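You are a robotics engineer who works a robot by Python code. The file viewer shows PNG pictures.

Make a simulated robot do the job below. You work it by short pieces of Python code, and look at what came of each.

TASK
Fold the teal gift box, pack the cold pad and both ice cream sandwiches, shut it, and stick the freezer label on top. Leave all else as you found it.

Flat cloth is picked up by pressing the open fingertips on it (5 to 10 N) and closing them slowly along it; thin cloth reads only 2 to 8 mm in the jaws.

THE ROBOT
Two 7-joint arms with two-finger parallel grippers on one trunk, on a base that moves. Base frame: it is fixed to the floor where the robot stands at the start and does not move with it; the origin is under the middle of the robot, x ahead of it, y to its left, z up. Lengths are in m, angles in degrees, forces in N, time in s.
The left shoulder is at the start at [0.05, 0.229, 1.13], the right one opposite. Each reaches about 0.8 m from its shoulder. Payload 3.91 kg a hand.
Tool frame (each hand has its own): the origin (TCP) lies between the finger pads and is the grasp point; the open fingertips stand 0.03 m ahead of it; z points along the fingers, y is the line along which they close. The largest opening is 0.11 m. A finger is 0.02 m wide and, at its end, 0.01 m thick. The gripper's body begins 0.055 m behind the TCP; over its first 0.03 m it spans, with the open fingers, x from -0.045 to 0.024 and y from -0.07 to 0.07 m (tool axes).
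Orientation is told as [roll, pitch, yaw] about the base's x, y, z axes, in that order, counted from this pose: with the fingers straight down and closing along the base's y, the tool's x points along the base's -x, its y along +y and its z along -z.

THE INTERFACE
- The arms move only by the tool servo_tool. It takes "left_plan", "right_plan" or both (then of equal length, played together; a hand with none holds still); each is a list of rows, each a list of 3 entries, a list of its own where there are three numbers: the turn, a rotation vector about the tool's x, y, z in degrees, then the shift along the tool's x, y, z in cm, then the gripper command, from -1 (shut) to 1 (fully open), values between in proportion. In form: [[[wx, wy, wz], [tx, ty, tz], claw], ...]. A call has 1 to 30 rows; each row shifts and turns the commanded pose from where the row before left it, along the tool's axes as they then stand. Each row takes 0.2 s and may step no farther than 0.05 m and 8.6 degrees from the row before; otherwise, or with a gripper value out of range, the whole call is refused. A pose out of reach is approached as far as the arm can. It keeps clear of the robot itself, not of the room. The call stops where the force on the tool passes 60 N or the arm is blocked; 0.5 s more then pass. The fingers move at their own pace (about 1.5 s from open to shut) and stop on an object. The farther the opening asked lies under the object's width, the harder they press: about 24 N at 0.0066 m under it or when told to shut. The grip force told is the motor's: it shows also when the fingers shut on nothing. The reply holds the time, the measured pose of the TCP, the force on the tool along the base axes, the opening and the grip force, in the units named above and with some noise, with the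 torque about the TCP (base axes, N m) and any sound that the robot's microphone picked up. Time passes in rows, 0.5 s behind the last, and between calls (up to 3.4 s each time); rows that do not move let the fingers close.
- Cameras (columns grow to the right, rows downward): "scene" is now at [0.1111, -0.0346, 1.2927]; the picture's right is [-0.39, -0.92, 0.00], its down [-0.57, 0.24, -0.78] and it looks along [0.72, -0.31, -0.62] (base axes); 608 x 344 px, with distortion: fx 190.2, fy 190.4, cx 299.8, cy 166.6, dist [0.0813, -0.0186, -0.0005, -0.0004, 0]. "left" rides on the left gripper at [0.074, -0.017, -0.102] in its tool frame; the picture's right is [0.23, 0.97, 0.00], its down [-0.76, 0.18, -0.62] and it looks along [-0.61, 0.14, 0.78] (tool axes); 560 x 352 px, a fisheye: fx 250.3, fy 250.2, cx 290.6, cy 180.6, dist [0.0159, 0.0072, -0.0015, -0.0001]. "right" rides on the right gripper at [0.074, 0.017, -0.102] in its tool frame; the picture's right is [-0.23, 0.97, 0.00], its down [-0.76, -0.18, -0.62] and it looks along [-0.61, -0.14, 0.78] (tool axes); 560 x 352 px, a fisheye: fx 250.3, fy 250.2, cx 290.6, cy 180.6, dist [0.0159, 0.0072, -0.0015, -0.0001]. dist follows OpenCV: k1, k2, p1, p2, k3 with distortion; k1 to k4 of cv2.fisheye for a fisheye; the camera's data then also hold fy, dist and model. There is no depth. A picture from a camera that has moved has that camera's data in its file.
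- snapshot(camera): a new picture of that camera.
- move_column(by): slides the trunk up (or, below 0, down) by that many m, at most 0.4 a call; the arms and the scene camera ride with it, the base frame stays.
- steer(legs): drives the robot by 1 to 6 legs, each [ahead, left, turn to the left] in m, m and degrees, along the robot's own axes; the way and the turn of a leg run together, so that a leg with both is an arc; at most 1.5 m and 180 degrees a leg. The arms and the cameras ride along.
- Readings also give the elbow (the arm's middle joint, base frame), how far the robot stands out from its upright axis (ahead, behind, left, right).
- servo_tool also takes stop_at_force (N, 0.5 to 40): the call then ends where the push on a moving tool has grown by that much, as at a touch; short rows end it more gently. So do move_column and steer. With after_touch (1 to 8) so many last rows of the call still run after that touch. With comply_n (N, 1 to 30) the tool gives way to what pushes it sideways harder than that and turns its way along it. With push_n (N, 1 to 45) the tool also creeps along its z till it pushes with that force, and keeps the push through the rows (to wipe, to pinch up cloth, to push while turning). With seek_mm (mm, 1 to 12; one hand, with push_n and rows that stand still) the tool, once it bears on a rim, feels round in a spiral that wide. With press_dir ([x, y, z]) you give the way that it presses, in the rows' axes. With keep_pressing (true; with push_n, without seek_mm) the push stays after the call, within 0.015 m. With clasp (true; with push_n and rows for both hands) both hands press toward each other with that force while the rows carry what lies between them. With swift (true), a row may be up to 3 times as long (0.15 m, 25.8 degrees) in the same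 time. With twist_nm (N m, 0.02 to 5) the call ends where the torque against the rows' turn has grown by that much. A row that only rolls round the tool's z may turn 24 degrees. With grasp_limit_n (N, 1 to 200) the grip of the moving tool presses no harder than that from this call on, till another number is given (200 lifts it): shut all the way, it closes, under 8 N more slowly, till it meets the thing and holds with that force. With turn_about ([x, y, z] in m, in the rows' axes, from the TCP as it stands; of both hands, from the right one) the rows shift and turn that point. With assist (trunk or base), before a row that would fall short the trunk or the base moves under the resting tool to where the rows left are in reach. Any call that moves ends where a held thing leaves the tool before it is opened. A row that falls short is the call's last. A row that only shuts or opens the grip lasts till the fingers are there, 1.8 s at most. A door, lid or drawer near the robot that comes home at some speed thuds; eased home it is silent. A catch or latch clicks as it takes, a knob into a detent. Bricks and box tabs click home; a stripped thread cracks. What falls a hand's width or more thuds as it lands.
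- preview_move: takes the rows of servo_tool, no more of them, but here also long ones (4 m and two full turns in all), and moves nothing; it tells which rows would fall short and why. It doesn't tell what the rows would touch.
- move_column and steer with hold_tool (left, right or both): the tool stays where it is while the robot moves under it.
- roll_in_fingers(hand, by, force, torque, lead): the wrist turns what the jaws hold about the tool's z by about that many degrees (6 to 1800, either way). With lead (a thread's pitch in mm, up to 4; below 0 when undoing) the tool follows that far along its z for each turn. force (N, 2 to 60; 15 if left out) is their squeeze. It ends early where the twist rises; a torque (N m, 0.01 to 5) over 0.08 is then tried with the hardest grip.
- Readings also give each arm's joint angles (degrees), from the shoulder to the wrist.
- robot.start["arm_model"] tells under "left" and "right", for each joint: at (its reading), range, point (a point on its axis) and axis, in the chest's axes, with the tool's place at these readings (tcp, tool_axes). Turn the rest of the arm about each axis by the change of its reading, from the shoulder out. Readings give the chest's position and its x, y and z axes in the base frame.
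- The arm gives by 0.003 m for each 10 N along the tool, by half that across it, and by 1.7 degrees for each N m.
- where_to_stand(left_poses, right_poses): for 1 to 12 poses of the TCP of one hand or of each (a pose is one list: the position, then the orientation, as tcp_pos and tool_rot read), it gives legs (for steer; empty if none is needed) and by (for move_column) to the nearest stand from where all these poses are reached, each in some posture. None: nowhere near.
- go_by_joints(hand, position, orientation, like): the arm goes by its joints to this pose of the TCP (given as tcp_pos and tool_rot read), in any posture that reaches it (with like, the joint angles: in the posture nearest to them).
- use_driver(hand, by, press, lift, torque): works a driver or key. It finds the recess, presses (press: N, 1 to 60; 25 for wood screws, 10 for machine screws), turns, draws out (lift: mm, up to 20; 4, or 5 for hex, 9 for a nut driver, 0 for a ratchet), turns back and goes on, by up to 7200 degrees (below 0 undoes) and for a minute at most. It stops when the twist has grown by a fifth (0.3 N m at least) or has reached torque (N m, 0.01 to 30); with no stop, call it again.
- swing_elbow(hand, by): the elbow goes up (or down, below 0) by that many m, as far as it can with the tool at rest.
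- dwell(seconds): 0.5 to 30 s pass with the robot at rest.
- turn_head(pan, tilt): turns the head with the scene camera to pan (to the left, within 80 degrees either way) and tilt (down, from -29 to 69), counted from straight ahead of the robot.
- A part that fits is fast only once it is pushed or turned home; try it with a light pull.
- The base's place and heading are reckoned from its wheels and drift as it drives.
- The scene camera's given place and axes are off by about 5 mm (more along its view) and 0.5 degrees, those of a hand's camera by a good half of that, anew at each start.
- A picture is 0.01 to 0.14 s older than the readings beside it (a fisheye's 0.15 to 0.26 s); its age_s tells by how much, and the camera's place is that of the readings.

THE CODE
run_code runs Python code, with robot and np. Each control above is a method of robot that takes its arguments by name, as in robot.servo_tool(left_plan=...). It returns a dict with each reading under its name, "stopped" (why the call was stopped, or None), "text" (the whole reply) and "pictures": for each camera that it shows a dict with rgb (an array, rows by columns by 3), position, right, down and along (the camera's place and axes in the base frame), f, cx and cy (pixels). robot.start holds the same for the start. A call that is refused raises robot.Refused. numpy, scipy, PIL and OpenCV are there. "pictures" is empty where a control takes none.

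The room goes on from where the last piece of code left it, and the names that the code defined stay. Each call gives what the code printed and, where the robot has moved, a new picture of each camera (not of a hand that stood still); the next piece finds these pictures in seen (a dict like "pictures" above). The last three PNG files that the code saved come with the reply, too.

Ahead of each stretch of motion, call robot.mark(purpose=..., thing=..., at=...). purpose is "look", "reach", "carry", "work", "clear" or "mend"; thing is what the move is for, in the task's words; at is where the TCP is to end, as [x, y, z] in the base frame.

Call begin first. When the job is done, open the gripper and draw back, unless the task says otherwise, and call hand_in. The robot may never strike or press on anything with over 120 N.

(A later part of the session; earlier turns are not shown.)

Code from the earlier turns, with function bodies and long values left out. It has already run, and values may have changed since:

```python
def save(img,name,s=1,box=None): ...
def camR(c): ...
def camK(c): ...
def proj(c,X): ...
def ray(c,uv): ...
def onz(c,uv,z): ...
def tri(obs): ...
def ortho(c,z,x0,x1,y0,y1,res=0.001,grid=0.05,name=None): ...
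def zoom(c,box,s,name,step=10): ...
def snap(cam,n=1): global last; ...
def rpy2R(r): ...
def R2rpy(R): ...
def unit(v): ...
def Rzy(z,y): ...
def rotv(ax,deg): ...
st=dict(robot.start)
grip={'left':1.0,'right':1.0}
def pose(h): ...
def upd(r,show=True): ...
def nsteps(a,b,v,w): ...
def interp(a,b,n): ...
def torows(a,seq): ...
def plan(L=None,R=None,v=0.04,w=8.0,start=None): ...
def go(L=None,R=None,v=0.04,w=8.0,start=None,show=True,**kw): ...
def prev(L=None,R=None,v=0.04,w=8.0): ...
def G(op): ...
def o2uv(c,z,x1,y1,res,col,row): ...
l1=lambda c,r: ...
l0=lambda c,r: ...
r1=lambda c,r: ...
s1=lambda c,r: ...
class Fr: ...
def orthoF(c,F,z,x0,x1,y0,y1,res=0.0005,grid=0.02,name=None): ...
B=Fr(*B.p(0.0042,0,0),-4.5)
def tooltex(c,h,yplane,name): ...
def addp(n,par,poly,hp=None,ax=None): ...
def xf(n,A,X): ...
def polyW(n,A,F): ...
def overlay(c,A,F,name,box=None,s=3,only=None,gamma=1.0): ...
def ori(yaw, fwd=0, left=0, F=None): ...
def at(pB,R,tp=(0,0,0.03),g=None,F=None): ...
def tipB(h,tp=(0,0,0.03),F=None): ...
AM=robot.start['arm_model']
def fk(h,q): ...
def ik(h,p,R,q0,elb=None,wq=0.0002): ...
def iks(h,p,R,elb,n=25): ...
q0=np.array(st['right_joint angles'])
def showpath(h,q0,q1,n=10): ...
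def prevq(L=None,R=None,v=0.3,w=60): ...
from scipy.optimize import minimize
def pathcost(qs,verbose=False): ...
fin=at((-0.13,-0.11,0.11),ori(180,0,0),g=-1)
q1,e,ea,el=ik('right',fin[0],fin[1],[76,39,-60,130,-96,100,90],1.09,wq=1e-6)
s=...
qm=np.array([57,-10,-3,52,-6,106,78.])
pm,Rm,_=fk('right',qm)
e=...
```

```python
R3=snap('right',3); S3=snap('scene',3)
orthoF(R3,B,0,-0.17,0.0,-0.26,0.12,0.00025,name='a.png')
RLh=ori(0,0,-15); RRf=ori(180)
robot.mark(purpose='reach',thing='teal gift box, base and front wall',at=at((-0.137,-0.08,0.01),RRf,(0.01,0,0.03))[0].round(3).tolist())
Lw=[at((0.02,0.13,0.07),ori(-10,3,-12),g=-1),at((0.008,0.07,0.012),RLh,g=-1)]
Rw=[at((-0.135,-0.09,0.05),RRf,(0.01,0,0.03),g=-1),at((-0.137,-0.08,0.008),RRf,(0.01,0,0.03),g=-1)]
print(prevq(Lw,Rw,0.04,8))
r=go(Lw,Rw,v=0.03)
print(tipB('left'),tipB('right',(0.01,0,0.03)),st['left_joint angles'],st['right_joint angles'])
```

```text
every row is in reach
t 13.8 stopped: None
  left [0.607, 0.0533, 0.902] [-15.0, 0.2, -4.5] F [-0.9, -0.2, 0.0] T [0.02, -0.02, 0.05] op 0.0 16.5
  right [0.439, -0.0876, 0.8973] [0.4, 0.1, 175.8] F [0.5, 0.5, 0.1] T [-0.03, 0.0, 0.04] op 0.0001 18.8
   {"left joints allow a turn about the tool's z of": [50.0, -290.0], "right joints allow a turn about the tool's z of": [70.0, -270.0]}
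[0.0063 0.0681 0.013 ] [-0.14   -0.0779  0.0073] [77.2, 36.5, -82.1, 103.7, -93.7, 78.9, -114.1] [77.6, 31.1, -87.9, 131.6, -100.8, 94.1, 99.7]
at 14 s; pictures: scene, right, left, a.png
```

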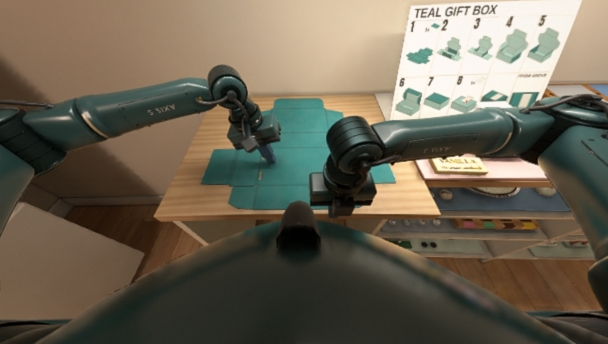

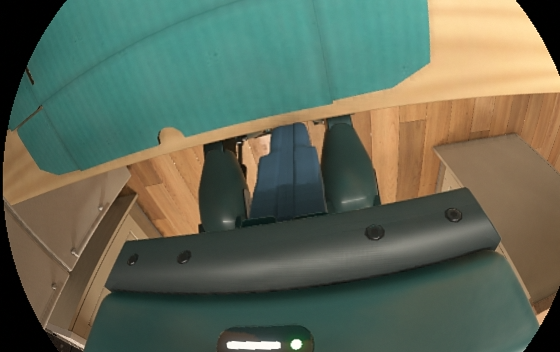

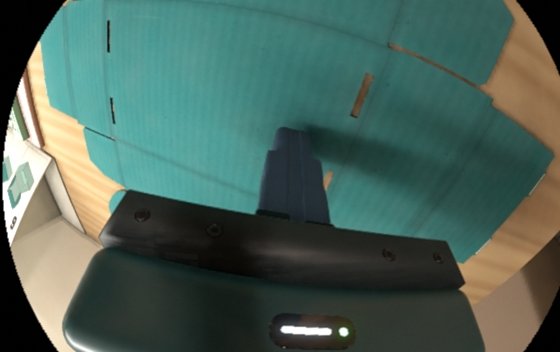

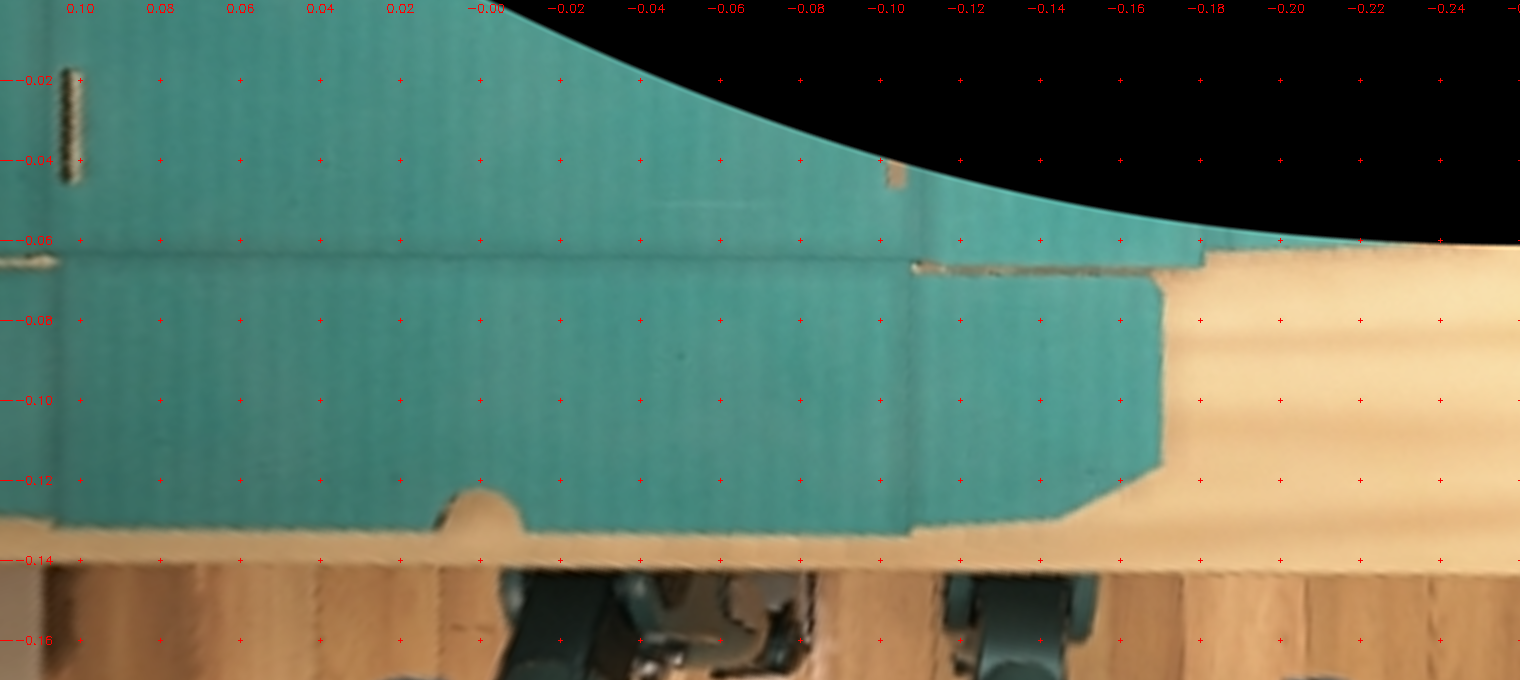

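```python
def press(h,n,dirW=(0,0,-1),rows=8,keep=True,**kw):
    p,R=pose(h); d=(R.T@unit(dirW)).tolist()
    r=robot.servo_tool(**{h+'_plan':[[[0,0,0],[0,0,0],grip[h]]]*rows},push_n=n,press_dir=d,keep_pressing=keep,**kw)
    return upd(r)
def rel(h,dW,n=1,g=None,**kw):
    p,R=pose(h); return go(**{'L' if h=='left' else 'R':[(p+np.array(dW,float),R,g)]},v=np.linalg.norm(dW)/n*1.0001 if np.linalg.norm(dW)>0 else 0.01,**kw)
robot.mark(purpose='work',thing='teal gift box, hold the base down',at=at((0.008,0.07,0.003),RLh)[0].round(3).tolist())
r=press('left',15); print(r['text']); print(tipB('left'),tipB('right',(0.01,0,0.03)))
```

```text
t 15.7 stopped: None
  left [0.6064, 0.0544, 0.8926] [-15.2, -0.2, -4.7] F [-1.9, 2.1, 16.1] T [0.08, 0.08, 0.02] op 0.0 17.5
  right [0.4386, -0.0886, 0.8976] [0.4, 0.1, 175.8] F [0.6, 0.3, 0.0] T [-0.01, 0.0, -0.02] op 0.0001 18.2
   {"left joints allow a turn about the tool's z of": [50.0, -290.0]}
clock: 15.7
left_tcp_pos: [0.6064, 0.0544, 0.8926]
left_tool_rot: [-15.2, -0.2, -4.7]
left_contact_force: [-1.9, 2.1, 16.1]
left_mean force: [-2.03, 1.7, 11.01]
left_still pressing with: 15
left_torque: [0.08, 0.08, 0.02]
left_opening: 0.0
left_gripper_force: 17.5
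left_joint angles: [76.1, 36.4, -82.6, 103.4, -94.8, 77.9, -114.5]
left_elbow: [0.4938, 0.381, 1.0692]
right_tcp_pos: [0.4386, -0.0886, 0.8976]
right_tool_rot: [0.4, 0.1, 175.8]
right_contact_force: [0.6, 0.3, 0.0]
right_mean force: [-0.16, 0.02, 0.26]
right_torque: [-0.01, 0.0, -0.02]
right_opening: 0.0001
right_gripper_force: 18.2
right_joint angles: [77.6, 31.1, -87.9, 131.6, -100.8, 94.1, 99.6]
right_elbow: [0.4488, -0.3874, 1.0698]
left joints allow a turn about the tool's z of: [50.0, -290.0]
trunk travel left (down, up): [-0.35, 0.153]
robot x, y, heading: [0.1606, 0.0079, -4.7]
stands out: [0.488, 0.295, 0.459, 0.429]
chest position: [0.1573, 0.0086, 1.1319]
chest axes: [[0.9968, -0.0795, 0.0014], [0.0795, 0.9968, 0.0], [-0.0014, 0.0001, 1.0]]
head pan, tilt: [-0.1, 52.1]
[0.0058 0.069  0.0036] [-0.1403 -0.079   0.0076]
at 16 s; pictures: scene, left
```

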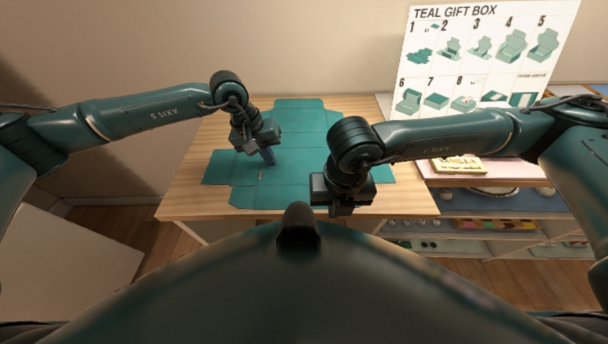

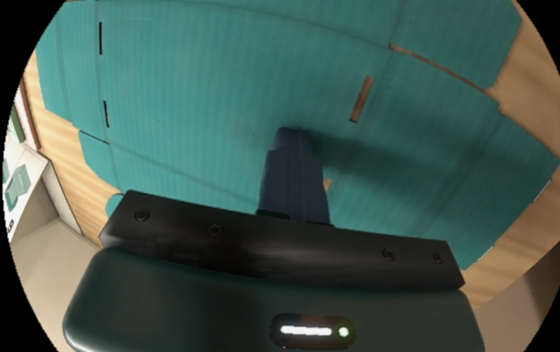

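```python
TPX=(0.01,0,0.03)
robot.mark(purpose='reach',thing='teal gift box, front wall edge',at=at((-0.133,-0.08,-0.001),RRf,TPX)[0].round(3).tolist())
r=go(R=[at((-0.1365,-0.08,0.003),RRf,TPX),at((-0.1365,-0.08,-0.006),RRf,TPX)],v=[0.003,0.001],stop_at_force=2.5)
print(tipB('right',TPX))
R4=snap('right',3)
zoom(R4,(220,70,380,170),8,'a.png')
```

```text
t 18.4 stopped: stopped in row 11 (right hand): the force on the tool changed by as much as was asked; the commanded pose now lies on the row's line, as far along as the tool got
  left [0.6064, 0.0544, 0.8926] [-15.2, -0.2, -4.7] F [-3.5, 1.4, 15.6] T [0.12, 0.1, 0.03] op 0.0 17.0
  right [0.4436, -0.0893, 0.89] [-0.2, 0.2, 175.3] F [0.8, 0.1, -0.2] T [-0.02, 0.0, -0.03] op 0.0001 18.4
   {"right joints allow a turn about the tool's z of": [80.0, -270.0], 'stopped in row 11 (right hand)': "the force on the tool changed by as much as was asked; the commanded pose now lies on the row's line, as far along as the tool got"}
[-0.1352 -0.0791  0.    ]
at 18 s; pictures: scene, right, a.png
```

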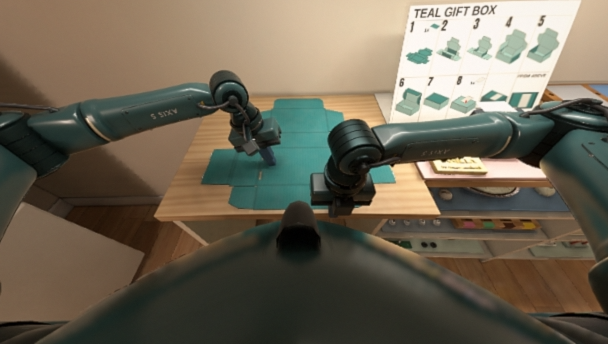

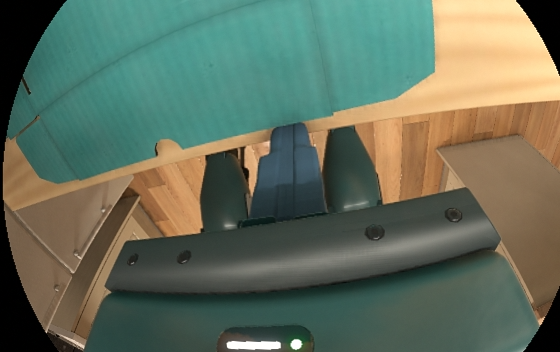

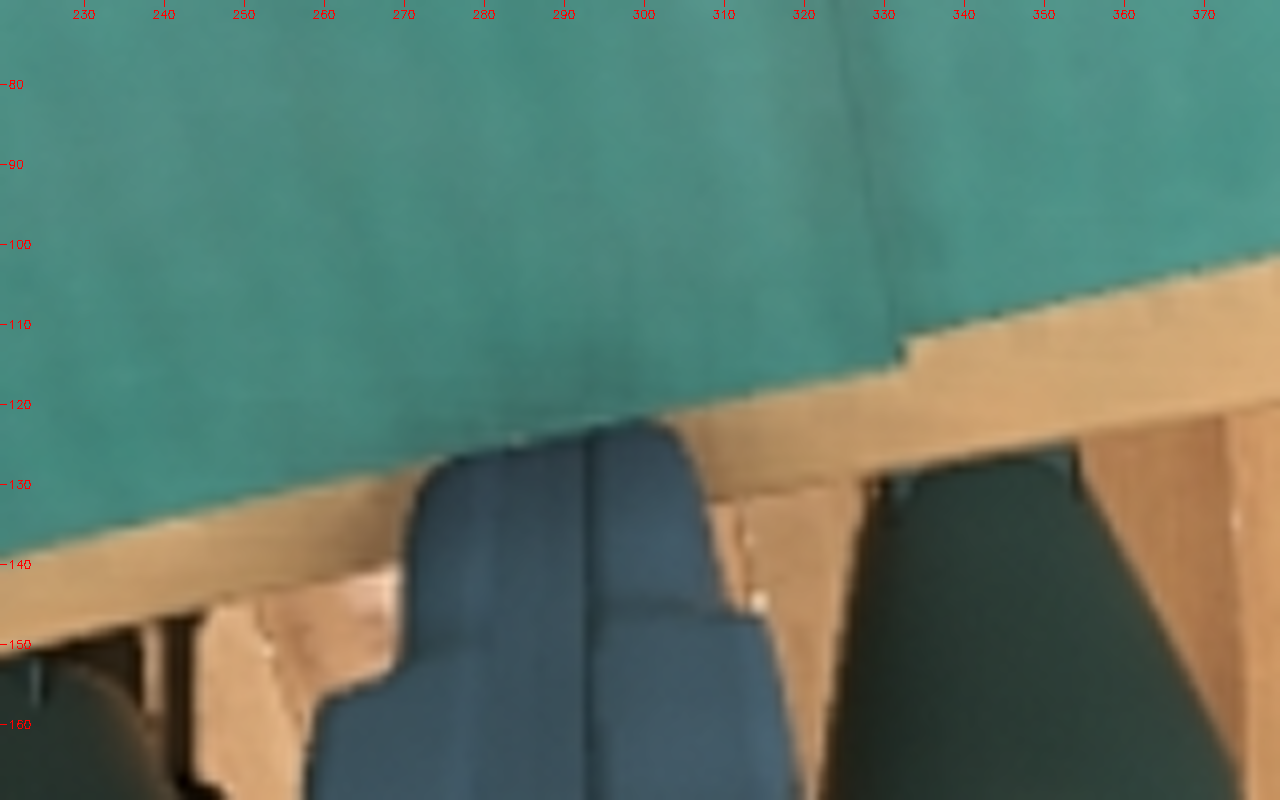

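```python
r=rel('right',B.R@np.array([0.007,0,-0.0003]),14,stop_at_force=3)
print(tipB('right',TPX),tipB('left'))
R4=snap('right',3)
zoom(R4,(220,70,380,170),8,'a.png')
```

```text
t 20.6 stopped: stopped in row 9 (right hand): the force on the tool changed by as much as was asked; the commanded pose now lies on the row's line, as far along as the tool got
  left [0.6069, 0.0541, 0.8926] [-15.2, -0.3, -4.6] F [-1.1, 1.6, 15.2] T [0.08, 0.07, 0.0] op 0.0 16.8
  right [0.4472, -0.0907, 0.8915] [-0.2, 0.1, 175.3] F [0.5, -0.3, -0.9] T [-0.02, 0.04, 0.0] op 0.0001 18.6
   {"right joints allow a turn about the tool's z of": [80.0, -270.0], 'stopped in row 9 (right hand)': "the force on the tool changed by as much as was asked; the commanded pose now lies on the row's line, as far along as the tool got"}
[-0.1316 -0.0802  0.0015] [0.0064 0.0688 0.0036]
at 21 s; pictures: scene, a.png
```

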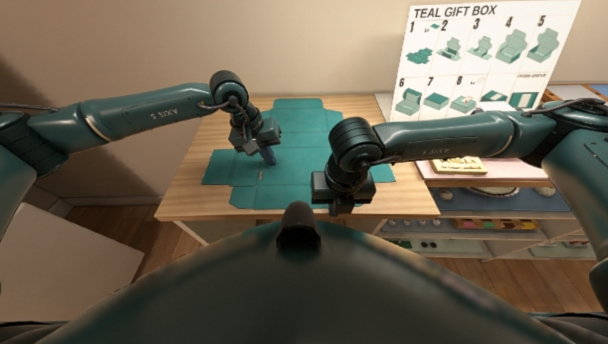

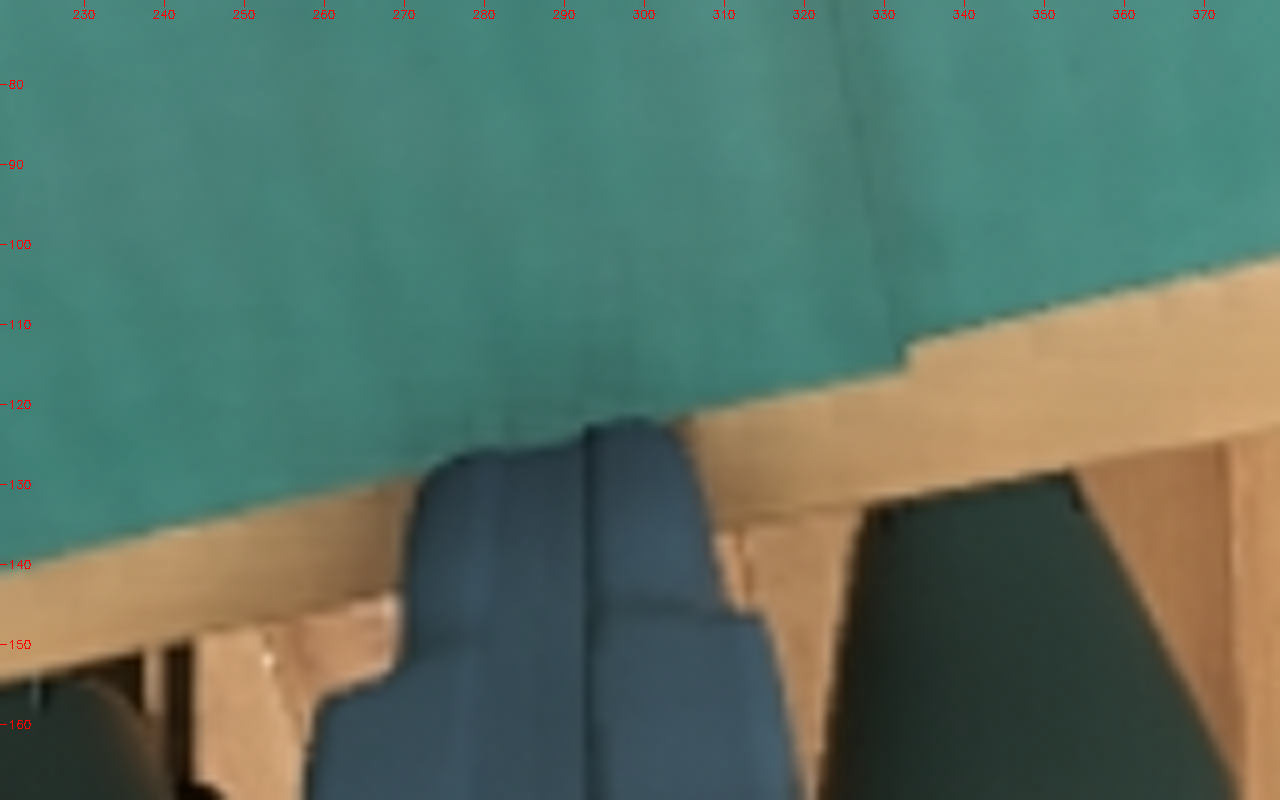

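```python
L4=snap('left',3)
orthoF(L4,B,0.002,-0.09,0.10,-0.12,0.2,0.00025,name='a.png')
orthoF(R4,B,0.002,-0.16,-0.04,-0.20,0.12,0.0002,grid=0.01,name='b.png')
print(st['left_tcp_pos'],L4['position'])
```

```text
[0.6069, 0.0541, 0.8926] [0.5353 0.0705 0.9951]
at 21 s; pictures: a.png, b.png
```

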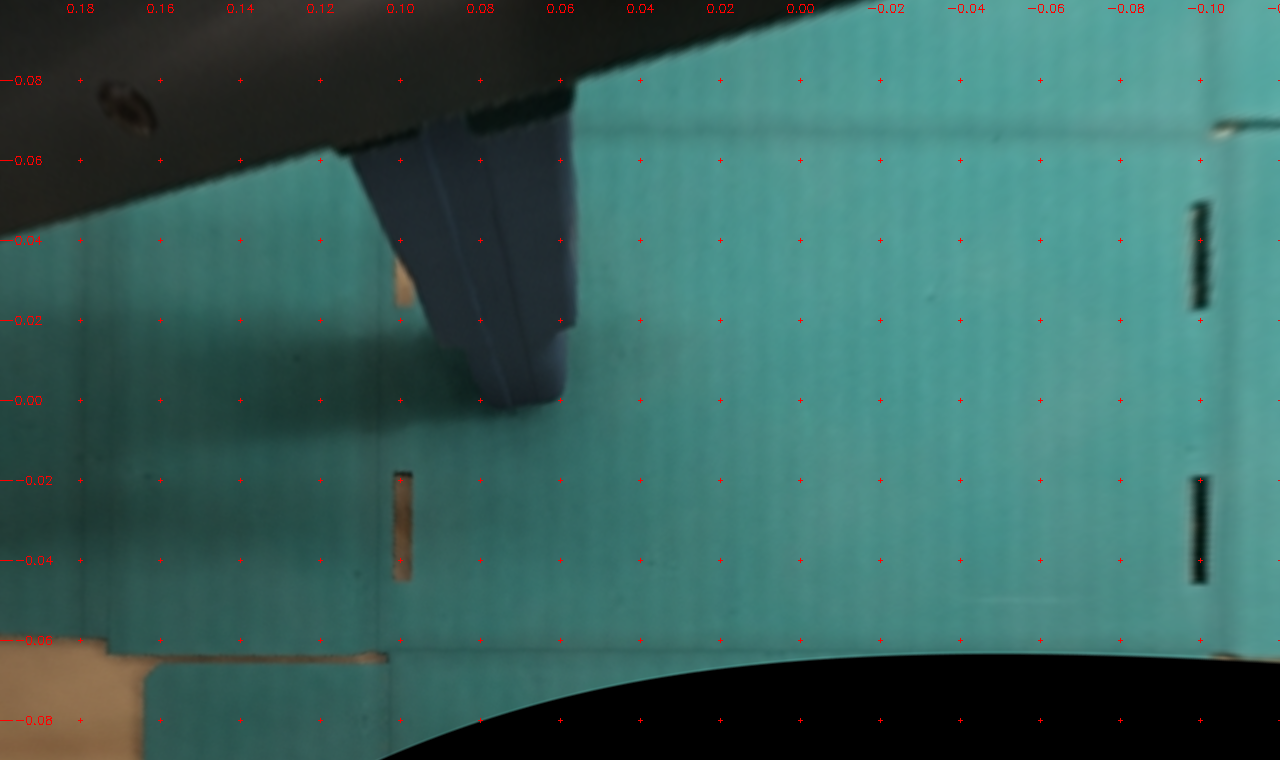

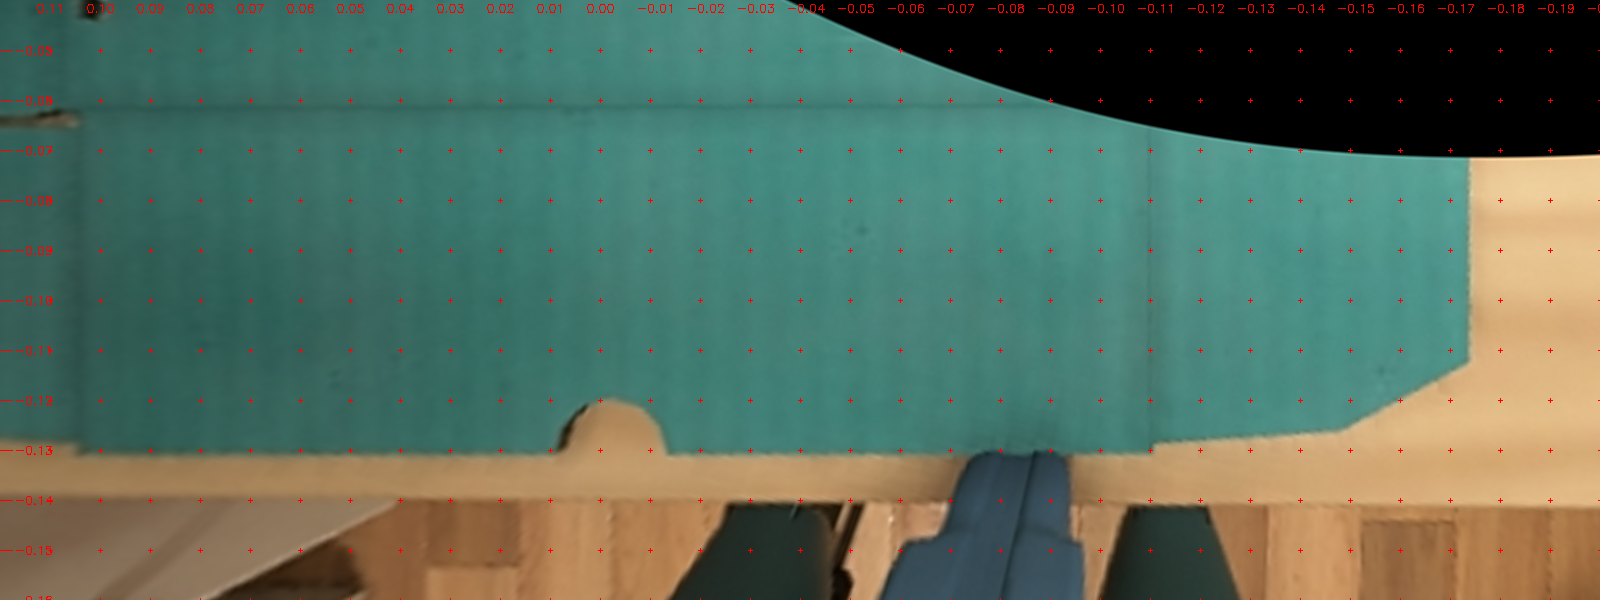

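```python
B=Fr(*B.p(0.002,0,0.002),-4.3)   # z=0 is now the blank's top, 0.862
r=rel('right',B.R@np.array([-0.0007,0,-0.0017]),2,show=False); print(tipB('right',TPX),st['right_contact_force'])
robot.mark(purpose='work',thing='teal gift box, raise the front wall',at=at((-0.124,-0.08,0.032),RRf,TPX)[0].round(3).tolist())
def arcrows(h,dirB,rad,a0,a1,n,pre=0,post=0):
    p,R=pose(h); d=B.R@unit(dirB); rows=[[[0,0,0],[0,0,0],grip[h]]]*pre
    an=np.radians(np.linspace(a0,a1,n+1)); pts=[d*rad*(1-np.cos(a))+np.array([0,0,rad*np.sin(a)]) for a in an]
    rows=rows+[[[0,0,0],(100*R.T@(b-a)).tolist(),grip[h]] for a,b in zip(pts[:-1],pts[1:])]+[[[0,0,0],[0,0,0],grip[h]]]*post
    return rows,(R.T@d).tolist()
rows,d=arcrows('right',(1,0,0),0.067,0,24,8,pre=3)
r=upd(robot.servo_tool(right_plan=rows,push_n=3,press_dir=d))
print(tipB('right',TPX),tipB('left'))
```

```text
[-0.1351 -0.081  -0.0016] [-0.6, -0.6, 2.0]
t 23.9 stopped: None
  left [0.6079, 0.0536, 0.8928] [-15.3, -0.3, -4.6] F [-1.6, 1.5, 14.9] T [0.05, 0.02, 0.01] op 0.0 17.5
  right [0.4572, -0.0931, 0.9173] [-0.2, 0.0, 175.4] F [-0.5, -0.3, -0.6] T [-0.02, -0.02, 0.01] op 0.0001 18.7
   {"right joints allow a turn about the tool's z of": [80.0, -270.0]}
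[-0.1238 -0.0813  0.0253] [0.0056 0.0683 0.0019]
at 24 s; pictures: scene, right
```

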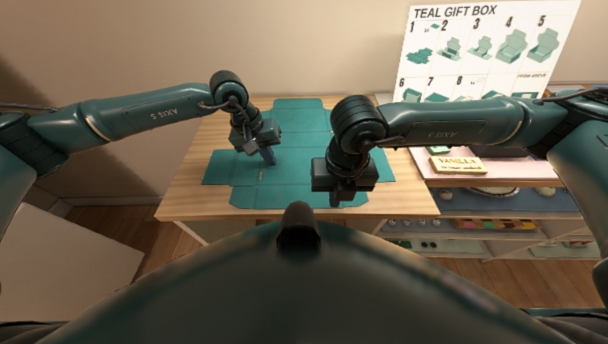

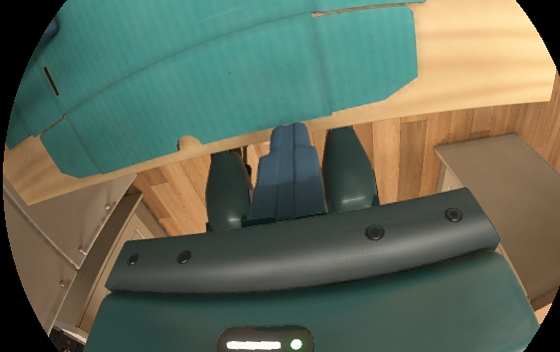

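```python
robot.mark(purpose='mend',thing='teal gift box, front wall edge',at=at((-0.133,-0.08,-0.001),RRf,TPX)[0].round(3).tolist())
r=go(R=[at((-0.1355,-0.08,0.008),RRf,TPX),at((-0.1355,-0.08,-0.0008),RRf,TPX)],v=[0.012,0.003]); print(tipB('right',TPX))
r=press('right',3.5,B.R@np.array([1,0,0]),rows=7,keep=False); print(tipB('right',TPX),r.get('right_mean force'))
R4=snap('right',3)
zoom(R4,(220,70,380,170),8,'a.png')
```

```text
t 25.3 stopped: None
  left [0.6079, 0.0536, 0.8928] [-15.3, -0.3, -4.6] F [-1.8, 1.2, 14.3] T [0.07, 0.03, 0.02] op 0.0 16.9
  right [0.4458, -0.0908, 0.8897] [-0.2, 0.0, 175.4] F [0.1, -0.1, 0.4] T [-0.03, 0.0, 0.02] op 0.0001 18.6
   {"right joints allow a turn about the tool's z of": [80.0, -270.0]}
[-0.1353 -0.0799 -0.0023]
t 26.8 stopped: None
  left [0.6081, 0.0535, 0.8929] [-15.2, -0.3, -4.4] F [-0.2, 2.4, 14.7] T [0.04, 0.04, -0.02] op 0.0 16.6
  right [0.4473, -0.0913, 0.8899] [-0.2, -0.4, 175.3] F [-3.2, 0.2, -0.2] T [0.01, 0.1, -0.02] op 0.0001 18.9
   {"right joints allow a turn about the tool's z of": [80.0, -270.0]}
[-0.134  -0.0803 -0.0022] [-2.16, -0.27, -0.32]
at 27 s; pictures: scene, right, a.png
```

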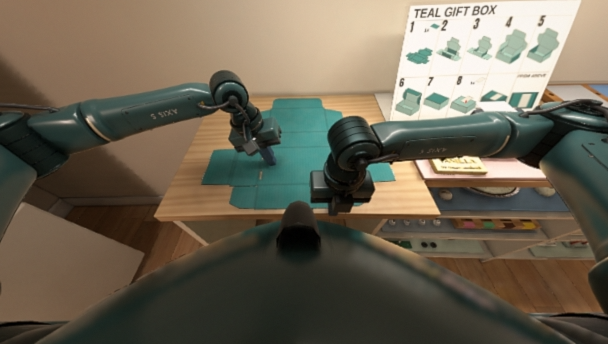

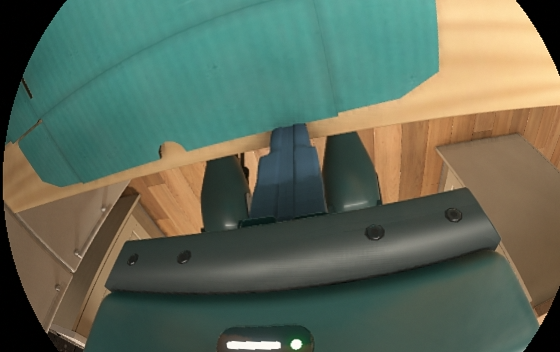

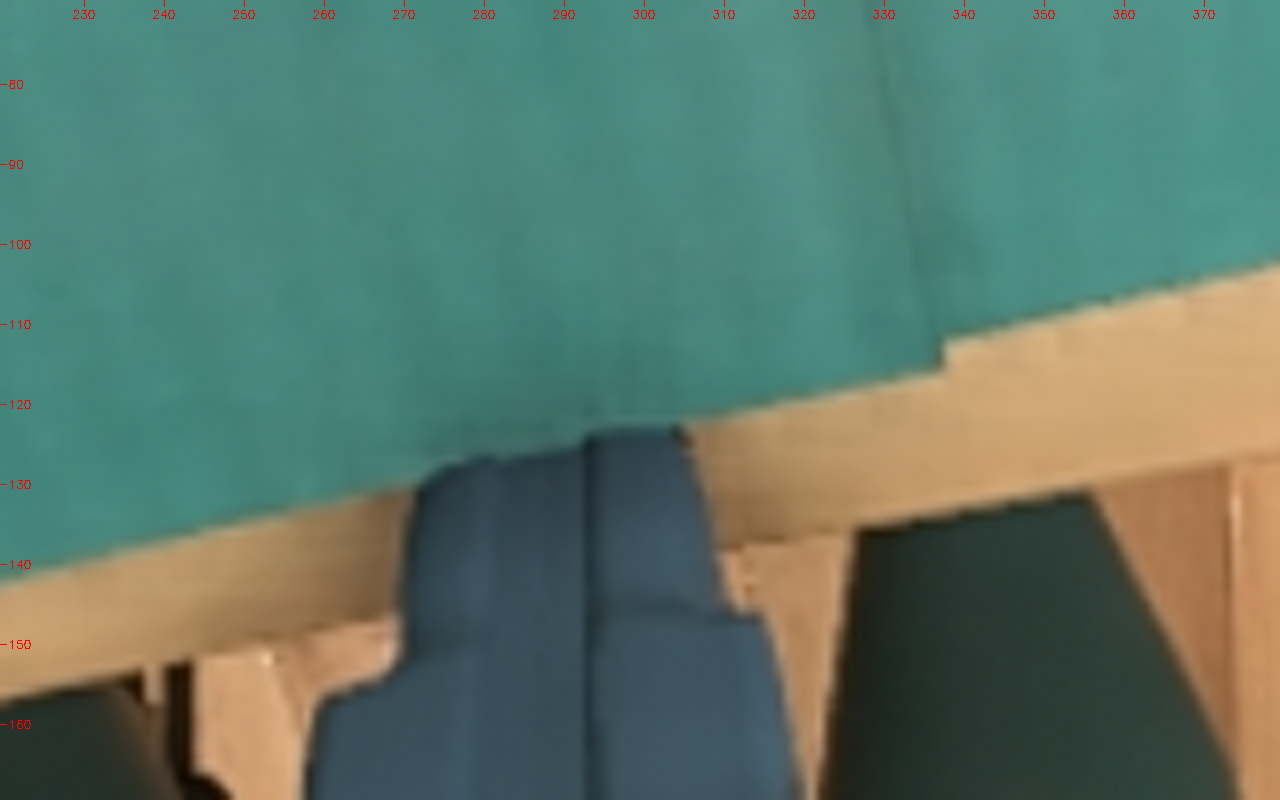

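```python
robot.mark(purpose='work',thing='teal gift box, raise the front wall',at=at((-0.133,-0.08,0.006),RRf,TPX)[0].round(3).tolist())
rows,d=arcrows('right',(1,0,0),0.067,0,7,5)
r=upd(robot.servo_tool(right_plan=rows,push_n=3.5,press_dir=d))
print(tipB('right',TPX),tipB('left'))
R5=snap('right',3)
zoom(R5,(140,70,460,200),5,'a.png')
```

```text
t 28.2 stopped: None
  left [0.6082, 0.0535, 0.8928] [-15.2, -0.3, -4.4] F [-1.0, 0.7, 14.8] T [0.04, 0.02, 0.06] op 0.0 17.1
  right [0.4511, -0.0905, 0.8983] [-0.3, -0.1, 175.3] F [-0.1, -0.3, 0.7] T [-0.01, 0.01, -0.03] op 0.0001 19.2
   {"right joints allow a turn about the tool's z of": [80.0, -270.0]}
[-0.1301 -0.0792  0.0063] [0.006  0.0683 0.0018]
at 28 s; pictures: scene, right, a.png
```

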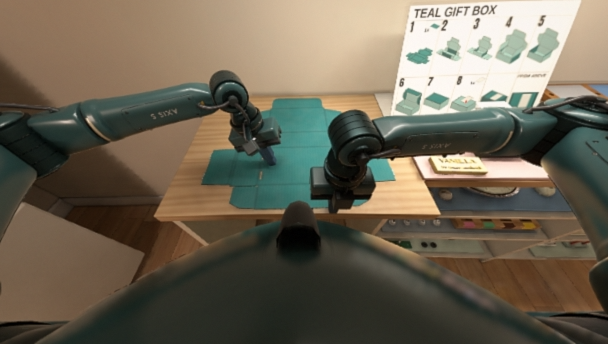

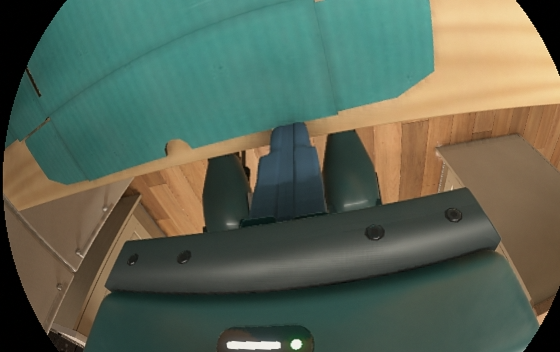

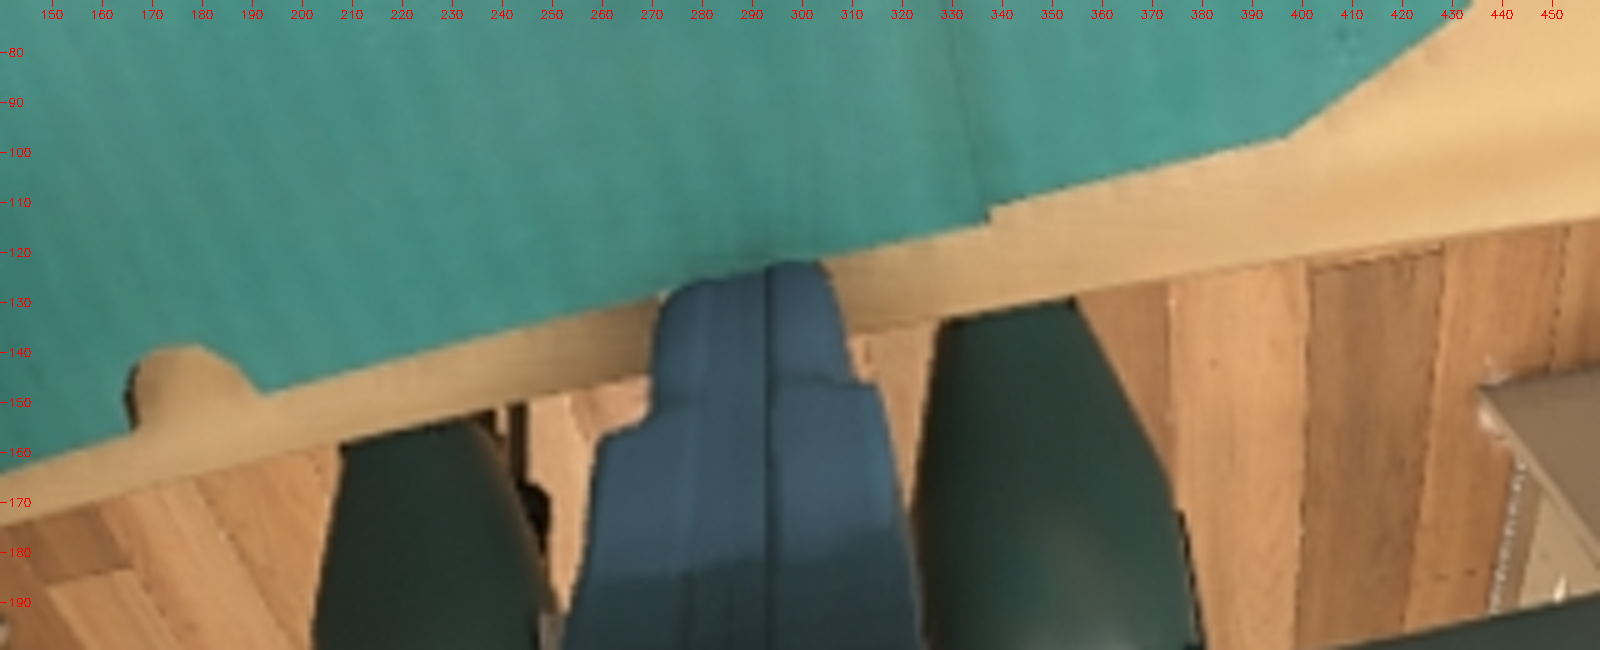

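```python
RRp=ori(270,2.2,0); TPN=(0,-0.055,0.03)
robot.mark(purpose='mend',thing='teal gift box, front wall edge',at=at((-0.133,-0.085,-0.002),RRp,TPN)[0].round(3).tolist())
Rw=[at((-0.12,-0.085,0.022),ori(215,1,0),g=1),at((-0.137,-0.085,0.010),RRp,TPN,g=1),at((-0.137,-0.085,-0.001),RRp,TPN,g=1)]
print(prevq(R=Rw,v=0.04,w=8))
r=go(R=Rw,v=[0.02,0.02,0.003]); print(tipB('right',TPN),tipB('right',(0,0.055,0.03)))
r=press('left',24,rows=4)
R5=snap('right',3)
zoom(R5,(100,60,460,220),4,'a.png')
```

```text
every row is in reach
t 32.1 stopped: None
  left [0.6083, 0.0535, 0.8928] [-15.2, -0.3, -4.4] F [-0.4, 0.7, 14.9] T [0.03, 0.03, 0.02] op 0.0 16.7
  right [0.5067, -0.1007, 0.8926] [2.3, -0.1, -94.1] F [1.2, 0.7, -0.2] T [0.03, -0.01, 0.0] op 0.1101 0.1
   {"right joints allow a turn about the tool's z of": [180.0, -170.0]}
[-0.1376 -0.0855 -0.0016] [-0.0277 -0.0851  0.0028]
t 33.1 stopped: None
  left [0.6082, 0.0536, 0.8925] [-15.5, -0.4, -4.5] F [-1.8, 1.4, 25.2] T [0.04, 0.08, 0.02] op 0.0 17.6
  right [0.5063, -0.0993, 0.8942] [2.3, -0.1, -94.1] F [-0.2, -0.2, -0.1] T [0.02, 0.01, 0.0] op 0.1101 0.1
   {"left joints allow a turn about the tool's z of": [50.0, -290.0]}
at 33 s; pictures: scene, right, a.png
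```

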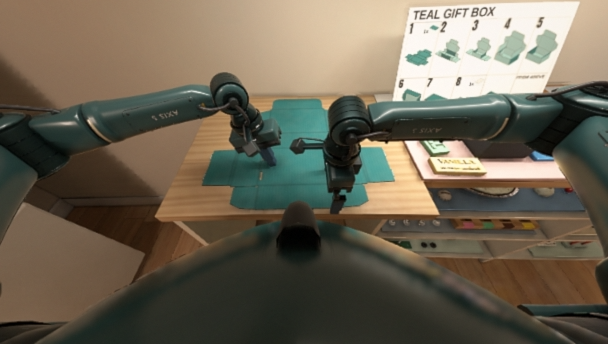

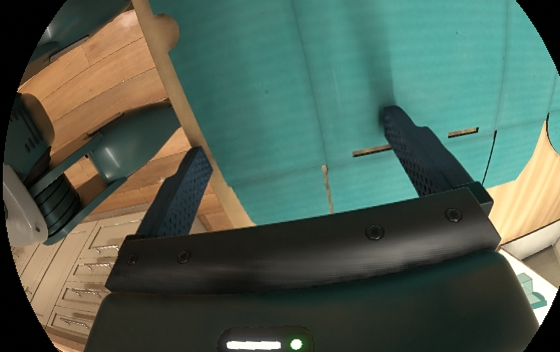

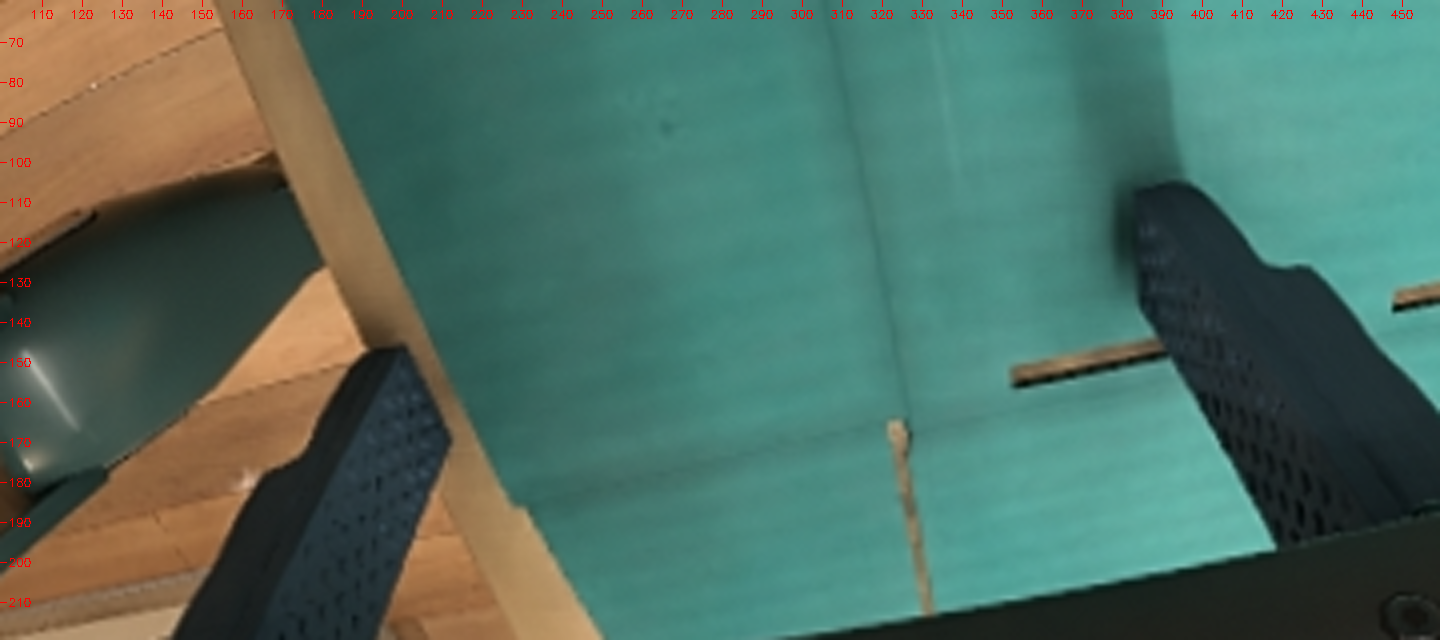

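```python
print(tipB('right',TPN))
r=rel('right',B.R@np.array([0.002,0,-0.0024]),2); print(tipB('right',TPN))
r=press('right',4,B.R@np.array([1,0,0]),rows=7,keep=False); print(tipB('right',TPN),r.get('right_mean force'))
R5=snap('right',3)
zoom(R5,(150,110,270,200),10,'a.png')
```

```text
[-0.1381 -0.0841  0.    ]
t 33.8 stopped: None
  left [0.6082, 0.0536, 0.8925] [-15.5, -0.5, -4.5] F [-1.6, 1.9, 23.5] T [0.03, 0.08, -0.02] op 0.0 17.7
  right [0.5073, -0.0985, 0.8928] [1.9, 0.0, -94.0] F [-3.7, -0.1, 5.2] T [0.05, 0.37, 0.05] op 0.1101 0.1
   {"right joints allow a turn about the tool's z of": [180.0, -170.0]}
[-0.1374 -0.0833 -0.001 ]
t 35.3 stopped: None
  left [0.6082, 0.0536, 0.8925] [-15.5, -0.5, -4.5] F [-1.9, 1.6, 23.8] T [0.06, 0.09, -0.01] op 0.0 17.4
  right [0.5075, -0.0984, 0.8926] [1.7, -0.2, -93.9] F [-3.4, -0.5, 4.0] T [0.05, 0.42, 0.05] op 0.1101 0.0
   {"right joints allow a turn about the tool's z of": [180.0, -170.0]}
[-0.1373 -0.0834 -0.001 ] [-3.63, -0.32, 4.57]
at 35 s; pictures: scene, a.png
```

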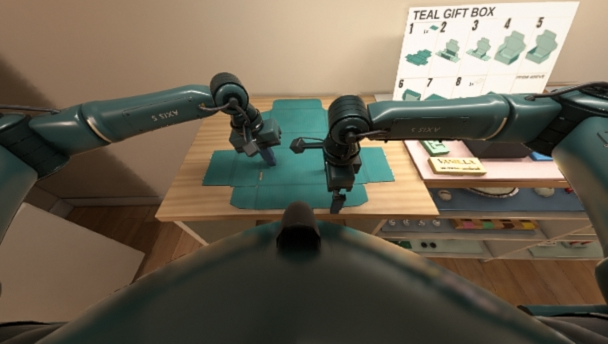

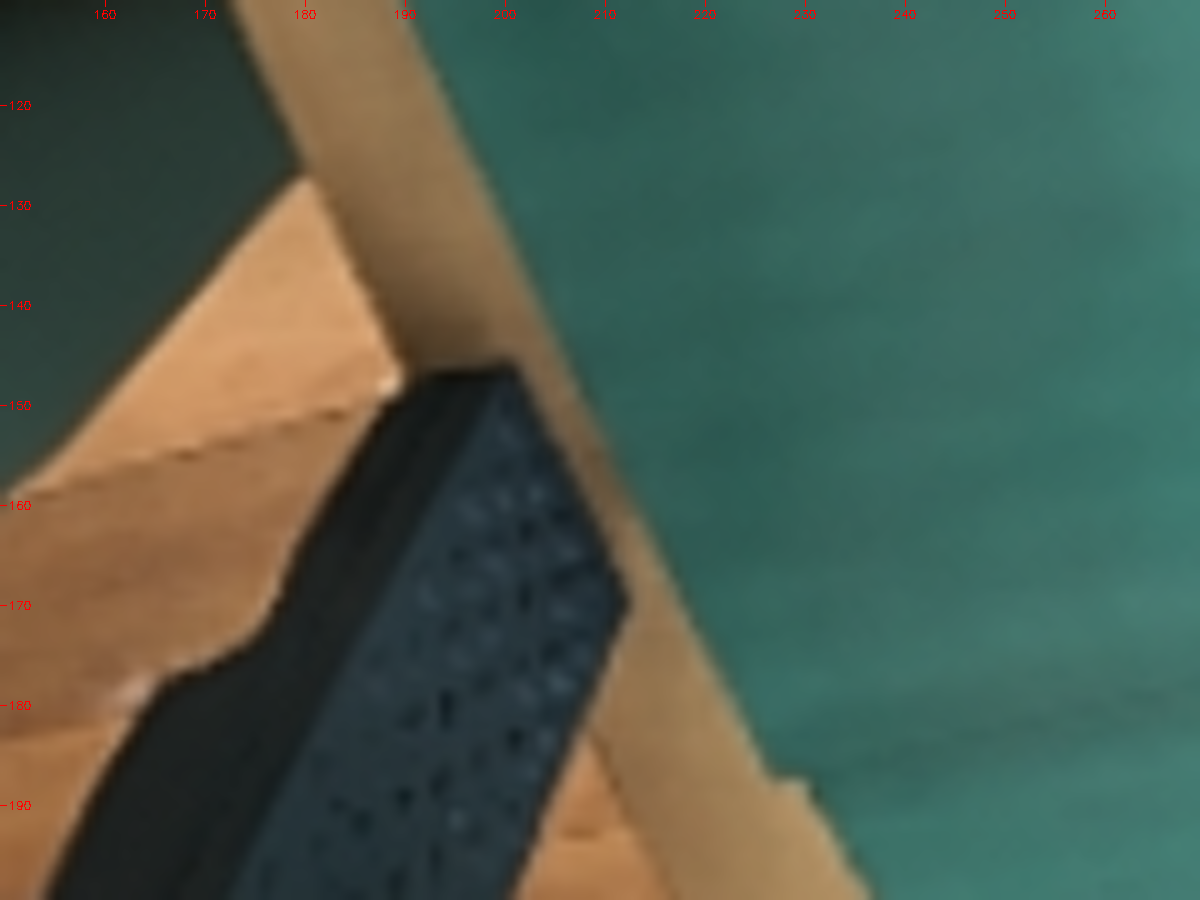

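```python
r=rel('right',B.R@np.array([0.0,0,0.0016]),1); print(tipB('right',TPN))
r=press('right',4,B.R@np.array([1,0,0]),rows=8,keep=False); print(tipB('right',TPN),r.get('right_mean force'))
R5=snap('right',3)
zoom(R5,(150,110,270,200),10,'a.png')
```

```text
t 35.7 stopped: None
  left [0.6082, 0.0536, 0.8925] [-15.5, -0.4, -4.5] F [-1.9, 1.2, 23.6] T [0.03, 0.12, 0.01] op 0.0 17.4
  right [0.5098, -0.0999, 0.8938] [1.9, 0.0, -94.0] F [-2.7, 0.0, 2.1] T [0.01, 0.24, 0.0] op 0.1101 0.0
   {"right joints allow a turn about the tool's z of": [180.0, -170.0]}
[-0.1348 -0.0845 -0.    ]
t 37.5 stopped: None
  left [0.6082, 0.0535, 0.8925] [-15.5, -0.4, -4.4] F [-1.4, 2.2, 22.9] T [0.05, 0.08, 0.02] op 0.0 17.2
  right [0.5121, -0.1005, 0.8915] [2.1, -0.1, -94.2] F [-3.1, 0.5, 0.3] T [0.02, 0.14, -0.02] op 0.1101 0.0
   {"right joints allow a turn about the tool's z of": [180.0, -170.0]}
[-0.1323 -0.0848 -0.0025] [-2.23, 0.14, 1.22]
at 38 s; pictures: scene, right, a.png
```

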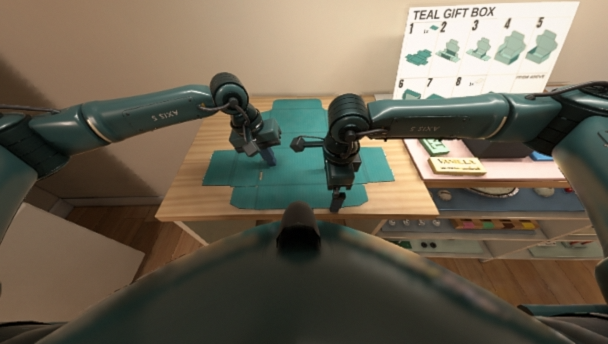

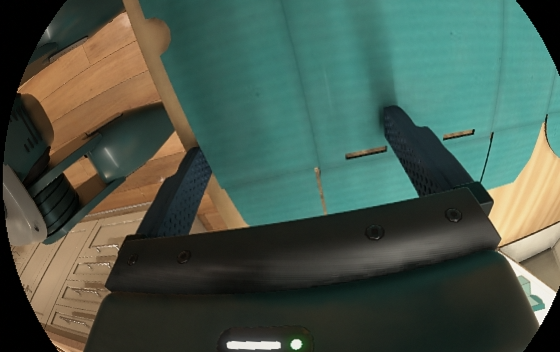

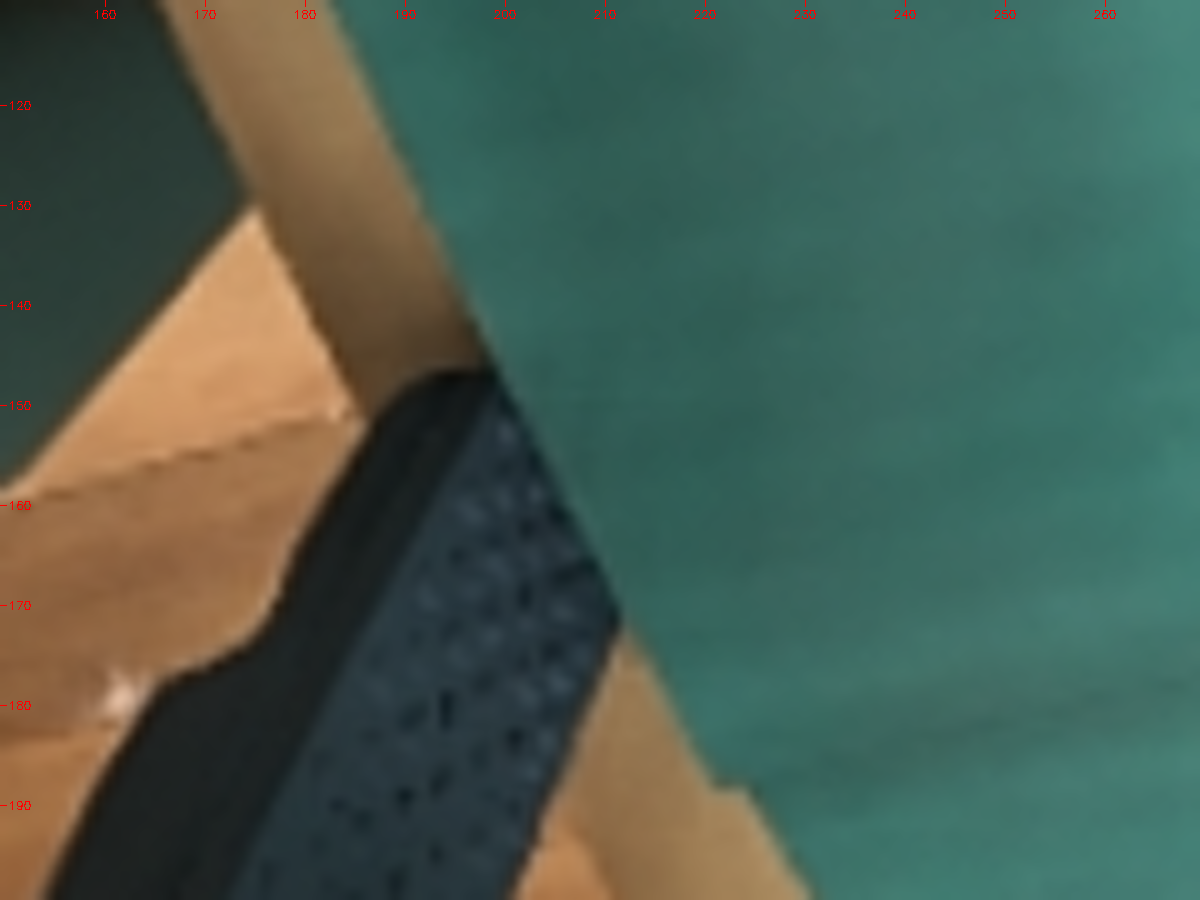

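```python
robot.mark(purpose='work',thing='teal gift box, raise the front wall',at=at((-0.131,-0.085,0.008),RRp,TPN)[0].round(3).tolist())
rows,d=arcrows('right',(1,0,0),0.067,0,9,6,pre=2)
r=upd(robot.servo_tool(right_plan=rows,push_n=5,press_dir=d))
print(tipB('right',TPN),tipB('left'))
R5=snap('right',3)
zoom(R5,(100,60,460,220),4,'a.png')
```

```text
t 39.4 stopped: None
  left [0.609, 0.0532, 0.8922] [-15.3, -0.5, -4.4] F [-1.2, 1.7, 23.4] T [0.03, 0.04, 0.07] op 0.0 17.1
  right [0.514, -0.1004, 0.9009] [2.2, -0.3, -93.9] F [-4.1, -0.5, -3.0] T [-0.04, 0.05, 0.09] op 0.1101 0.1
   {"right joints allow a turn about the tool's z of": [180.0, -170.0]}
[-0.1304 -0.0849  0.0068] [0.0069 0.068  0.0013]
at 39 s; pictures: scene, right, a.png
```

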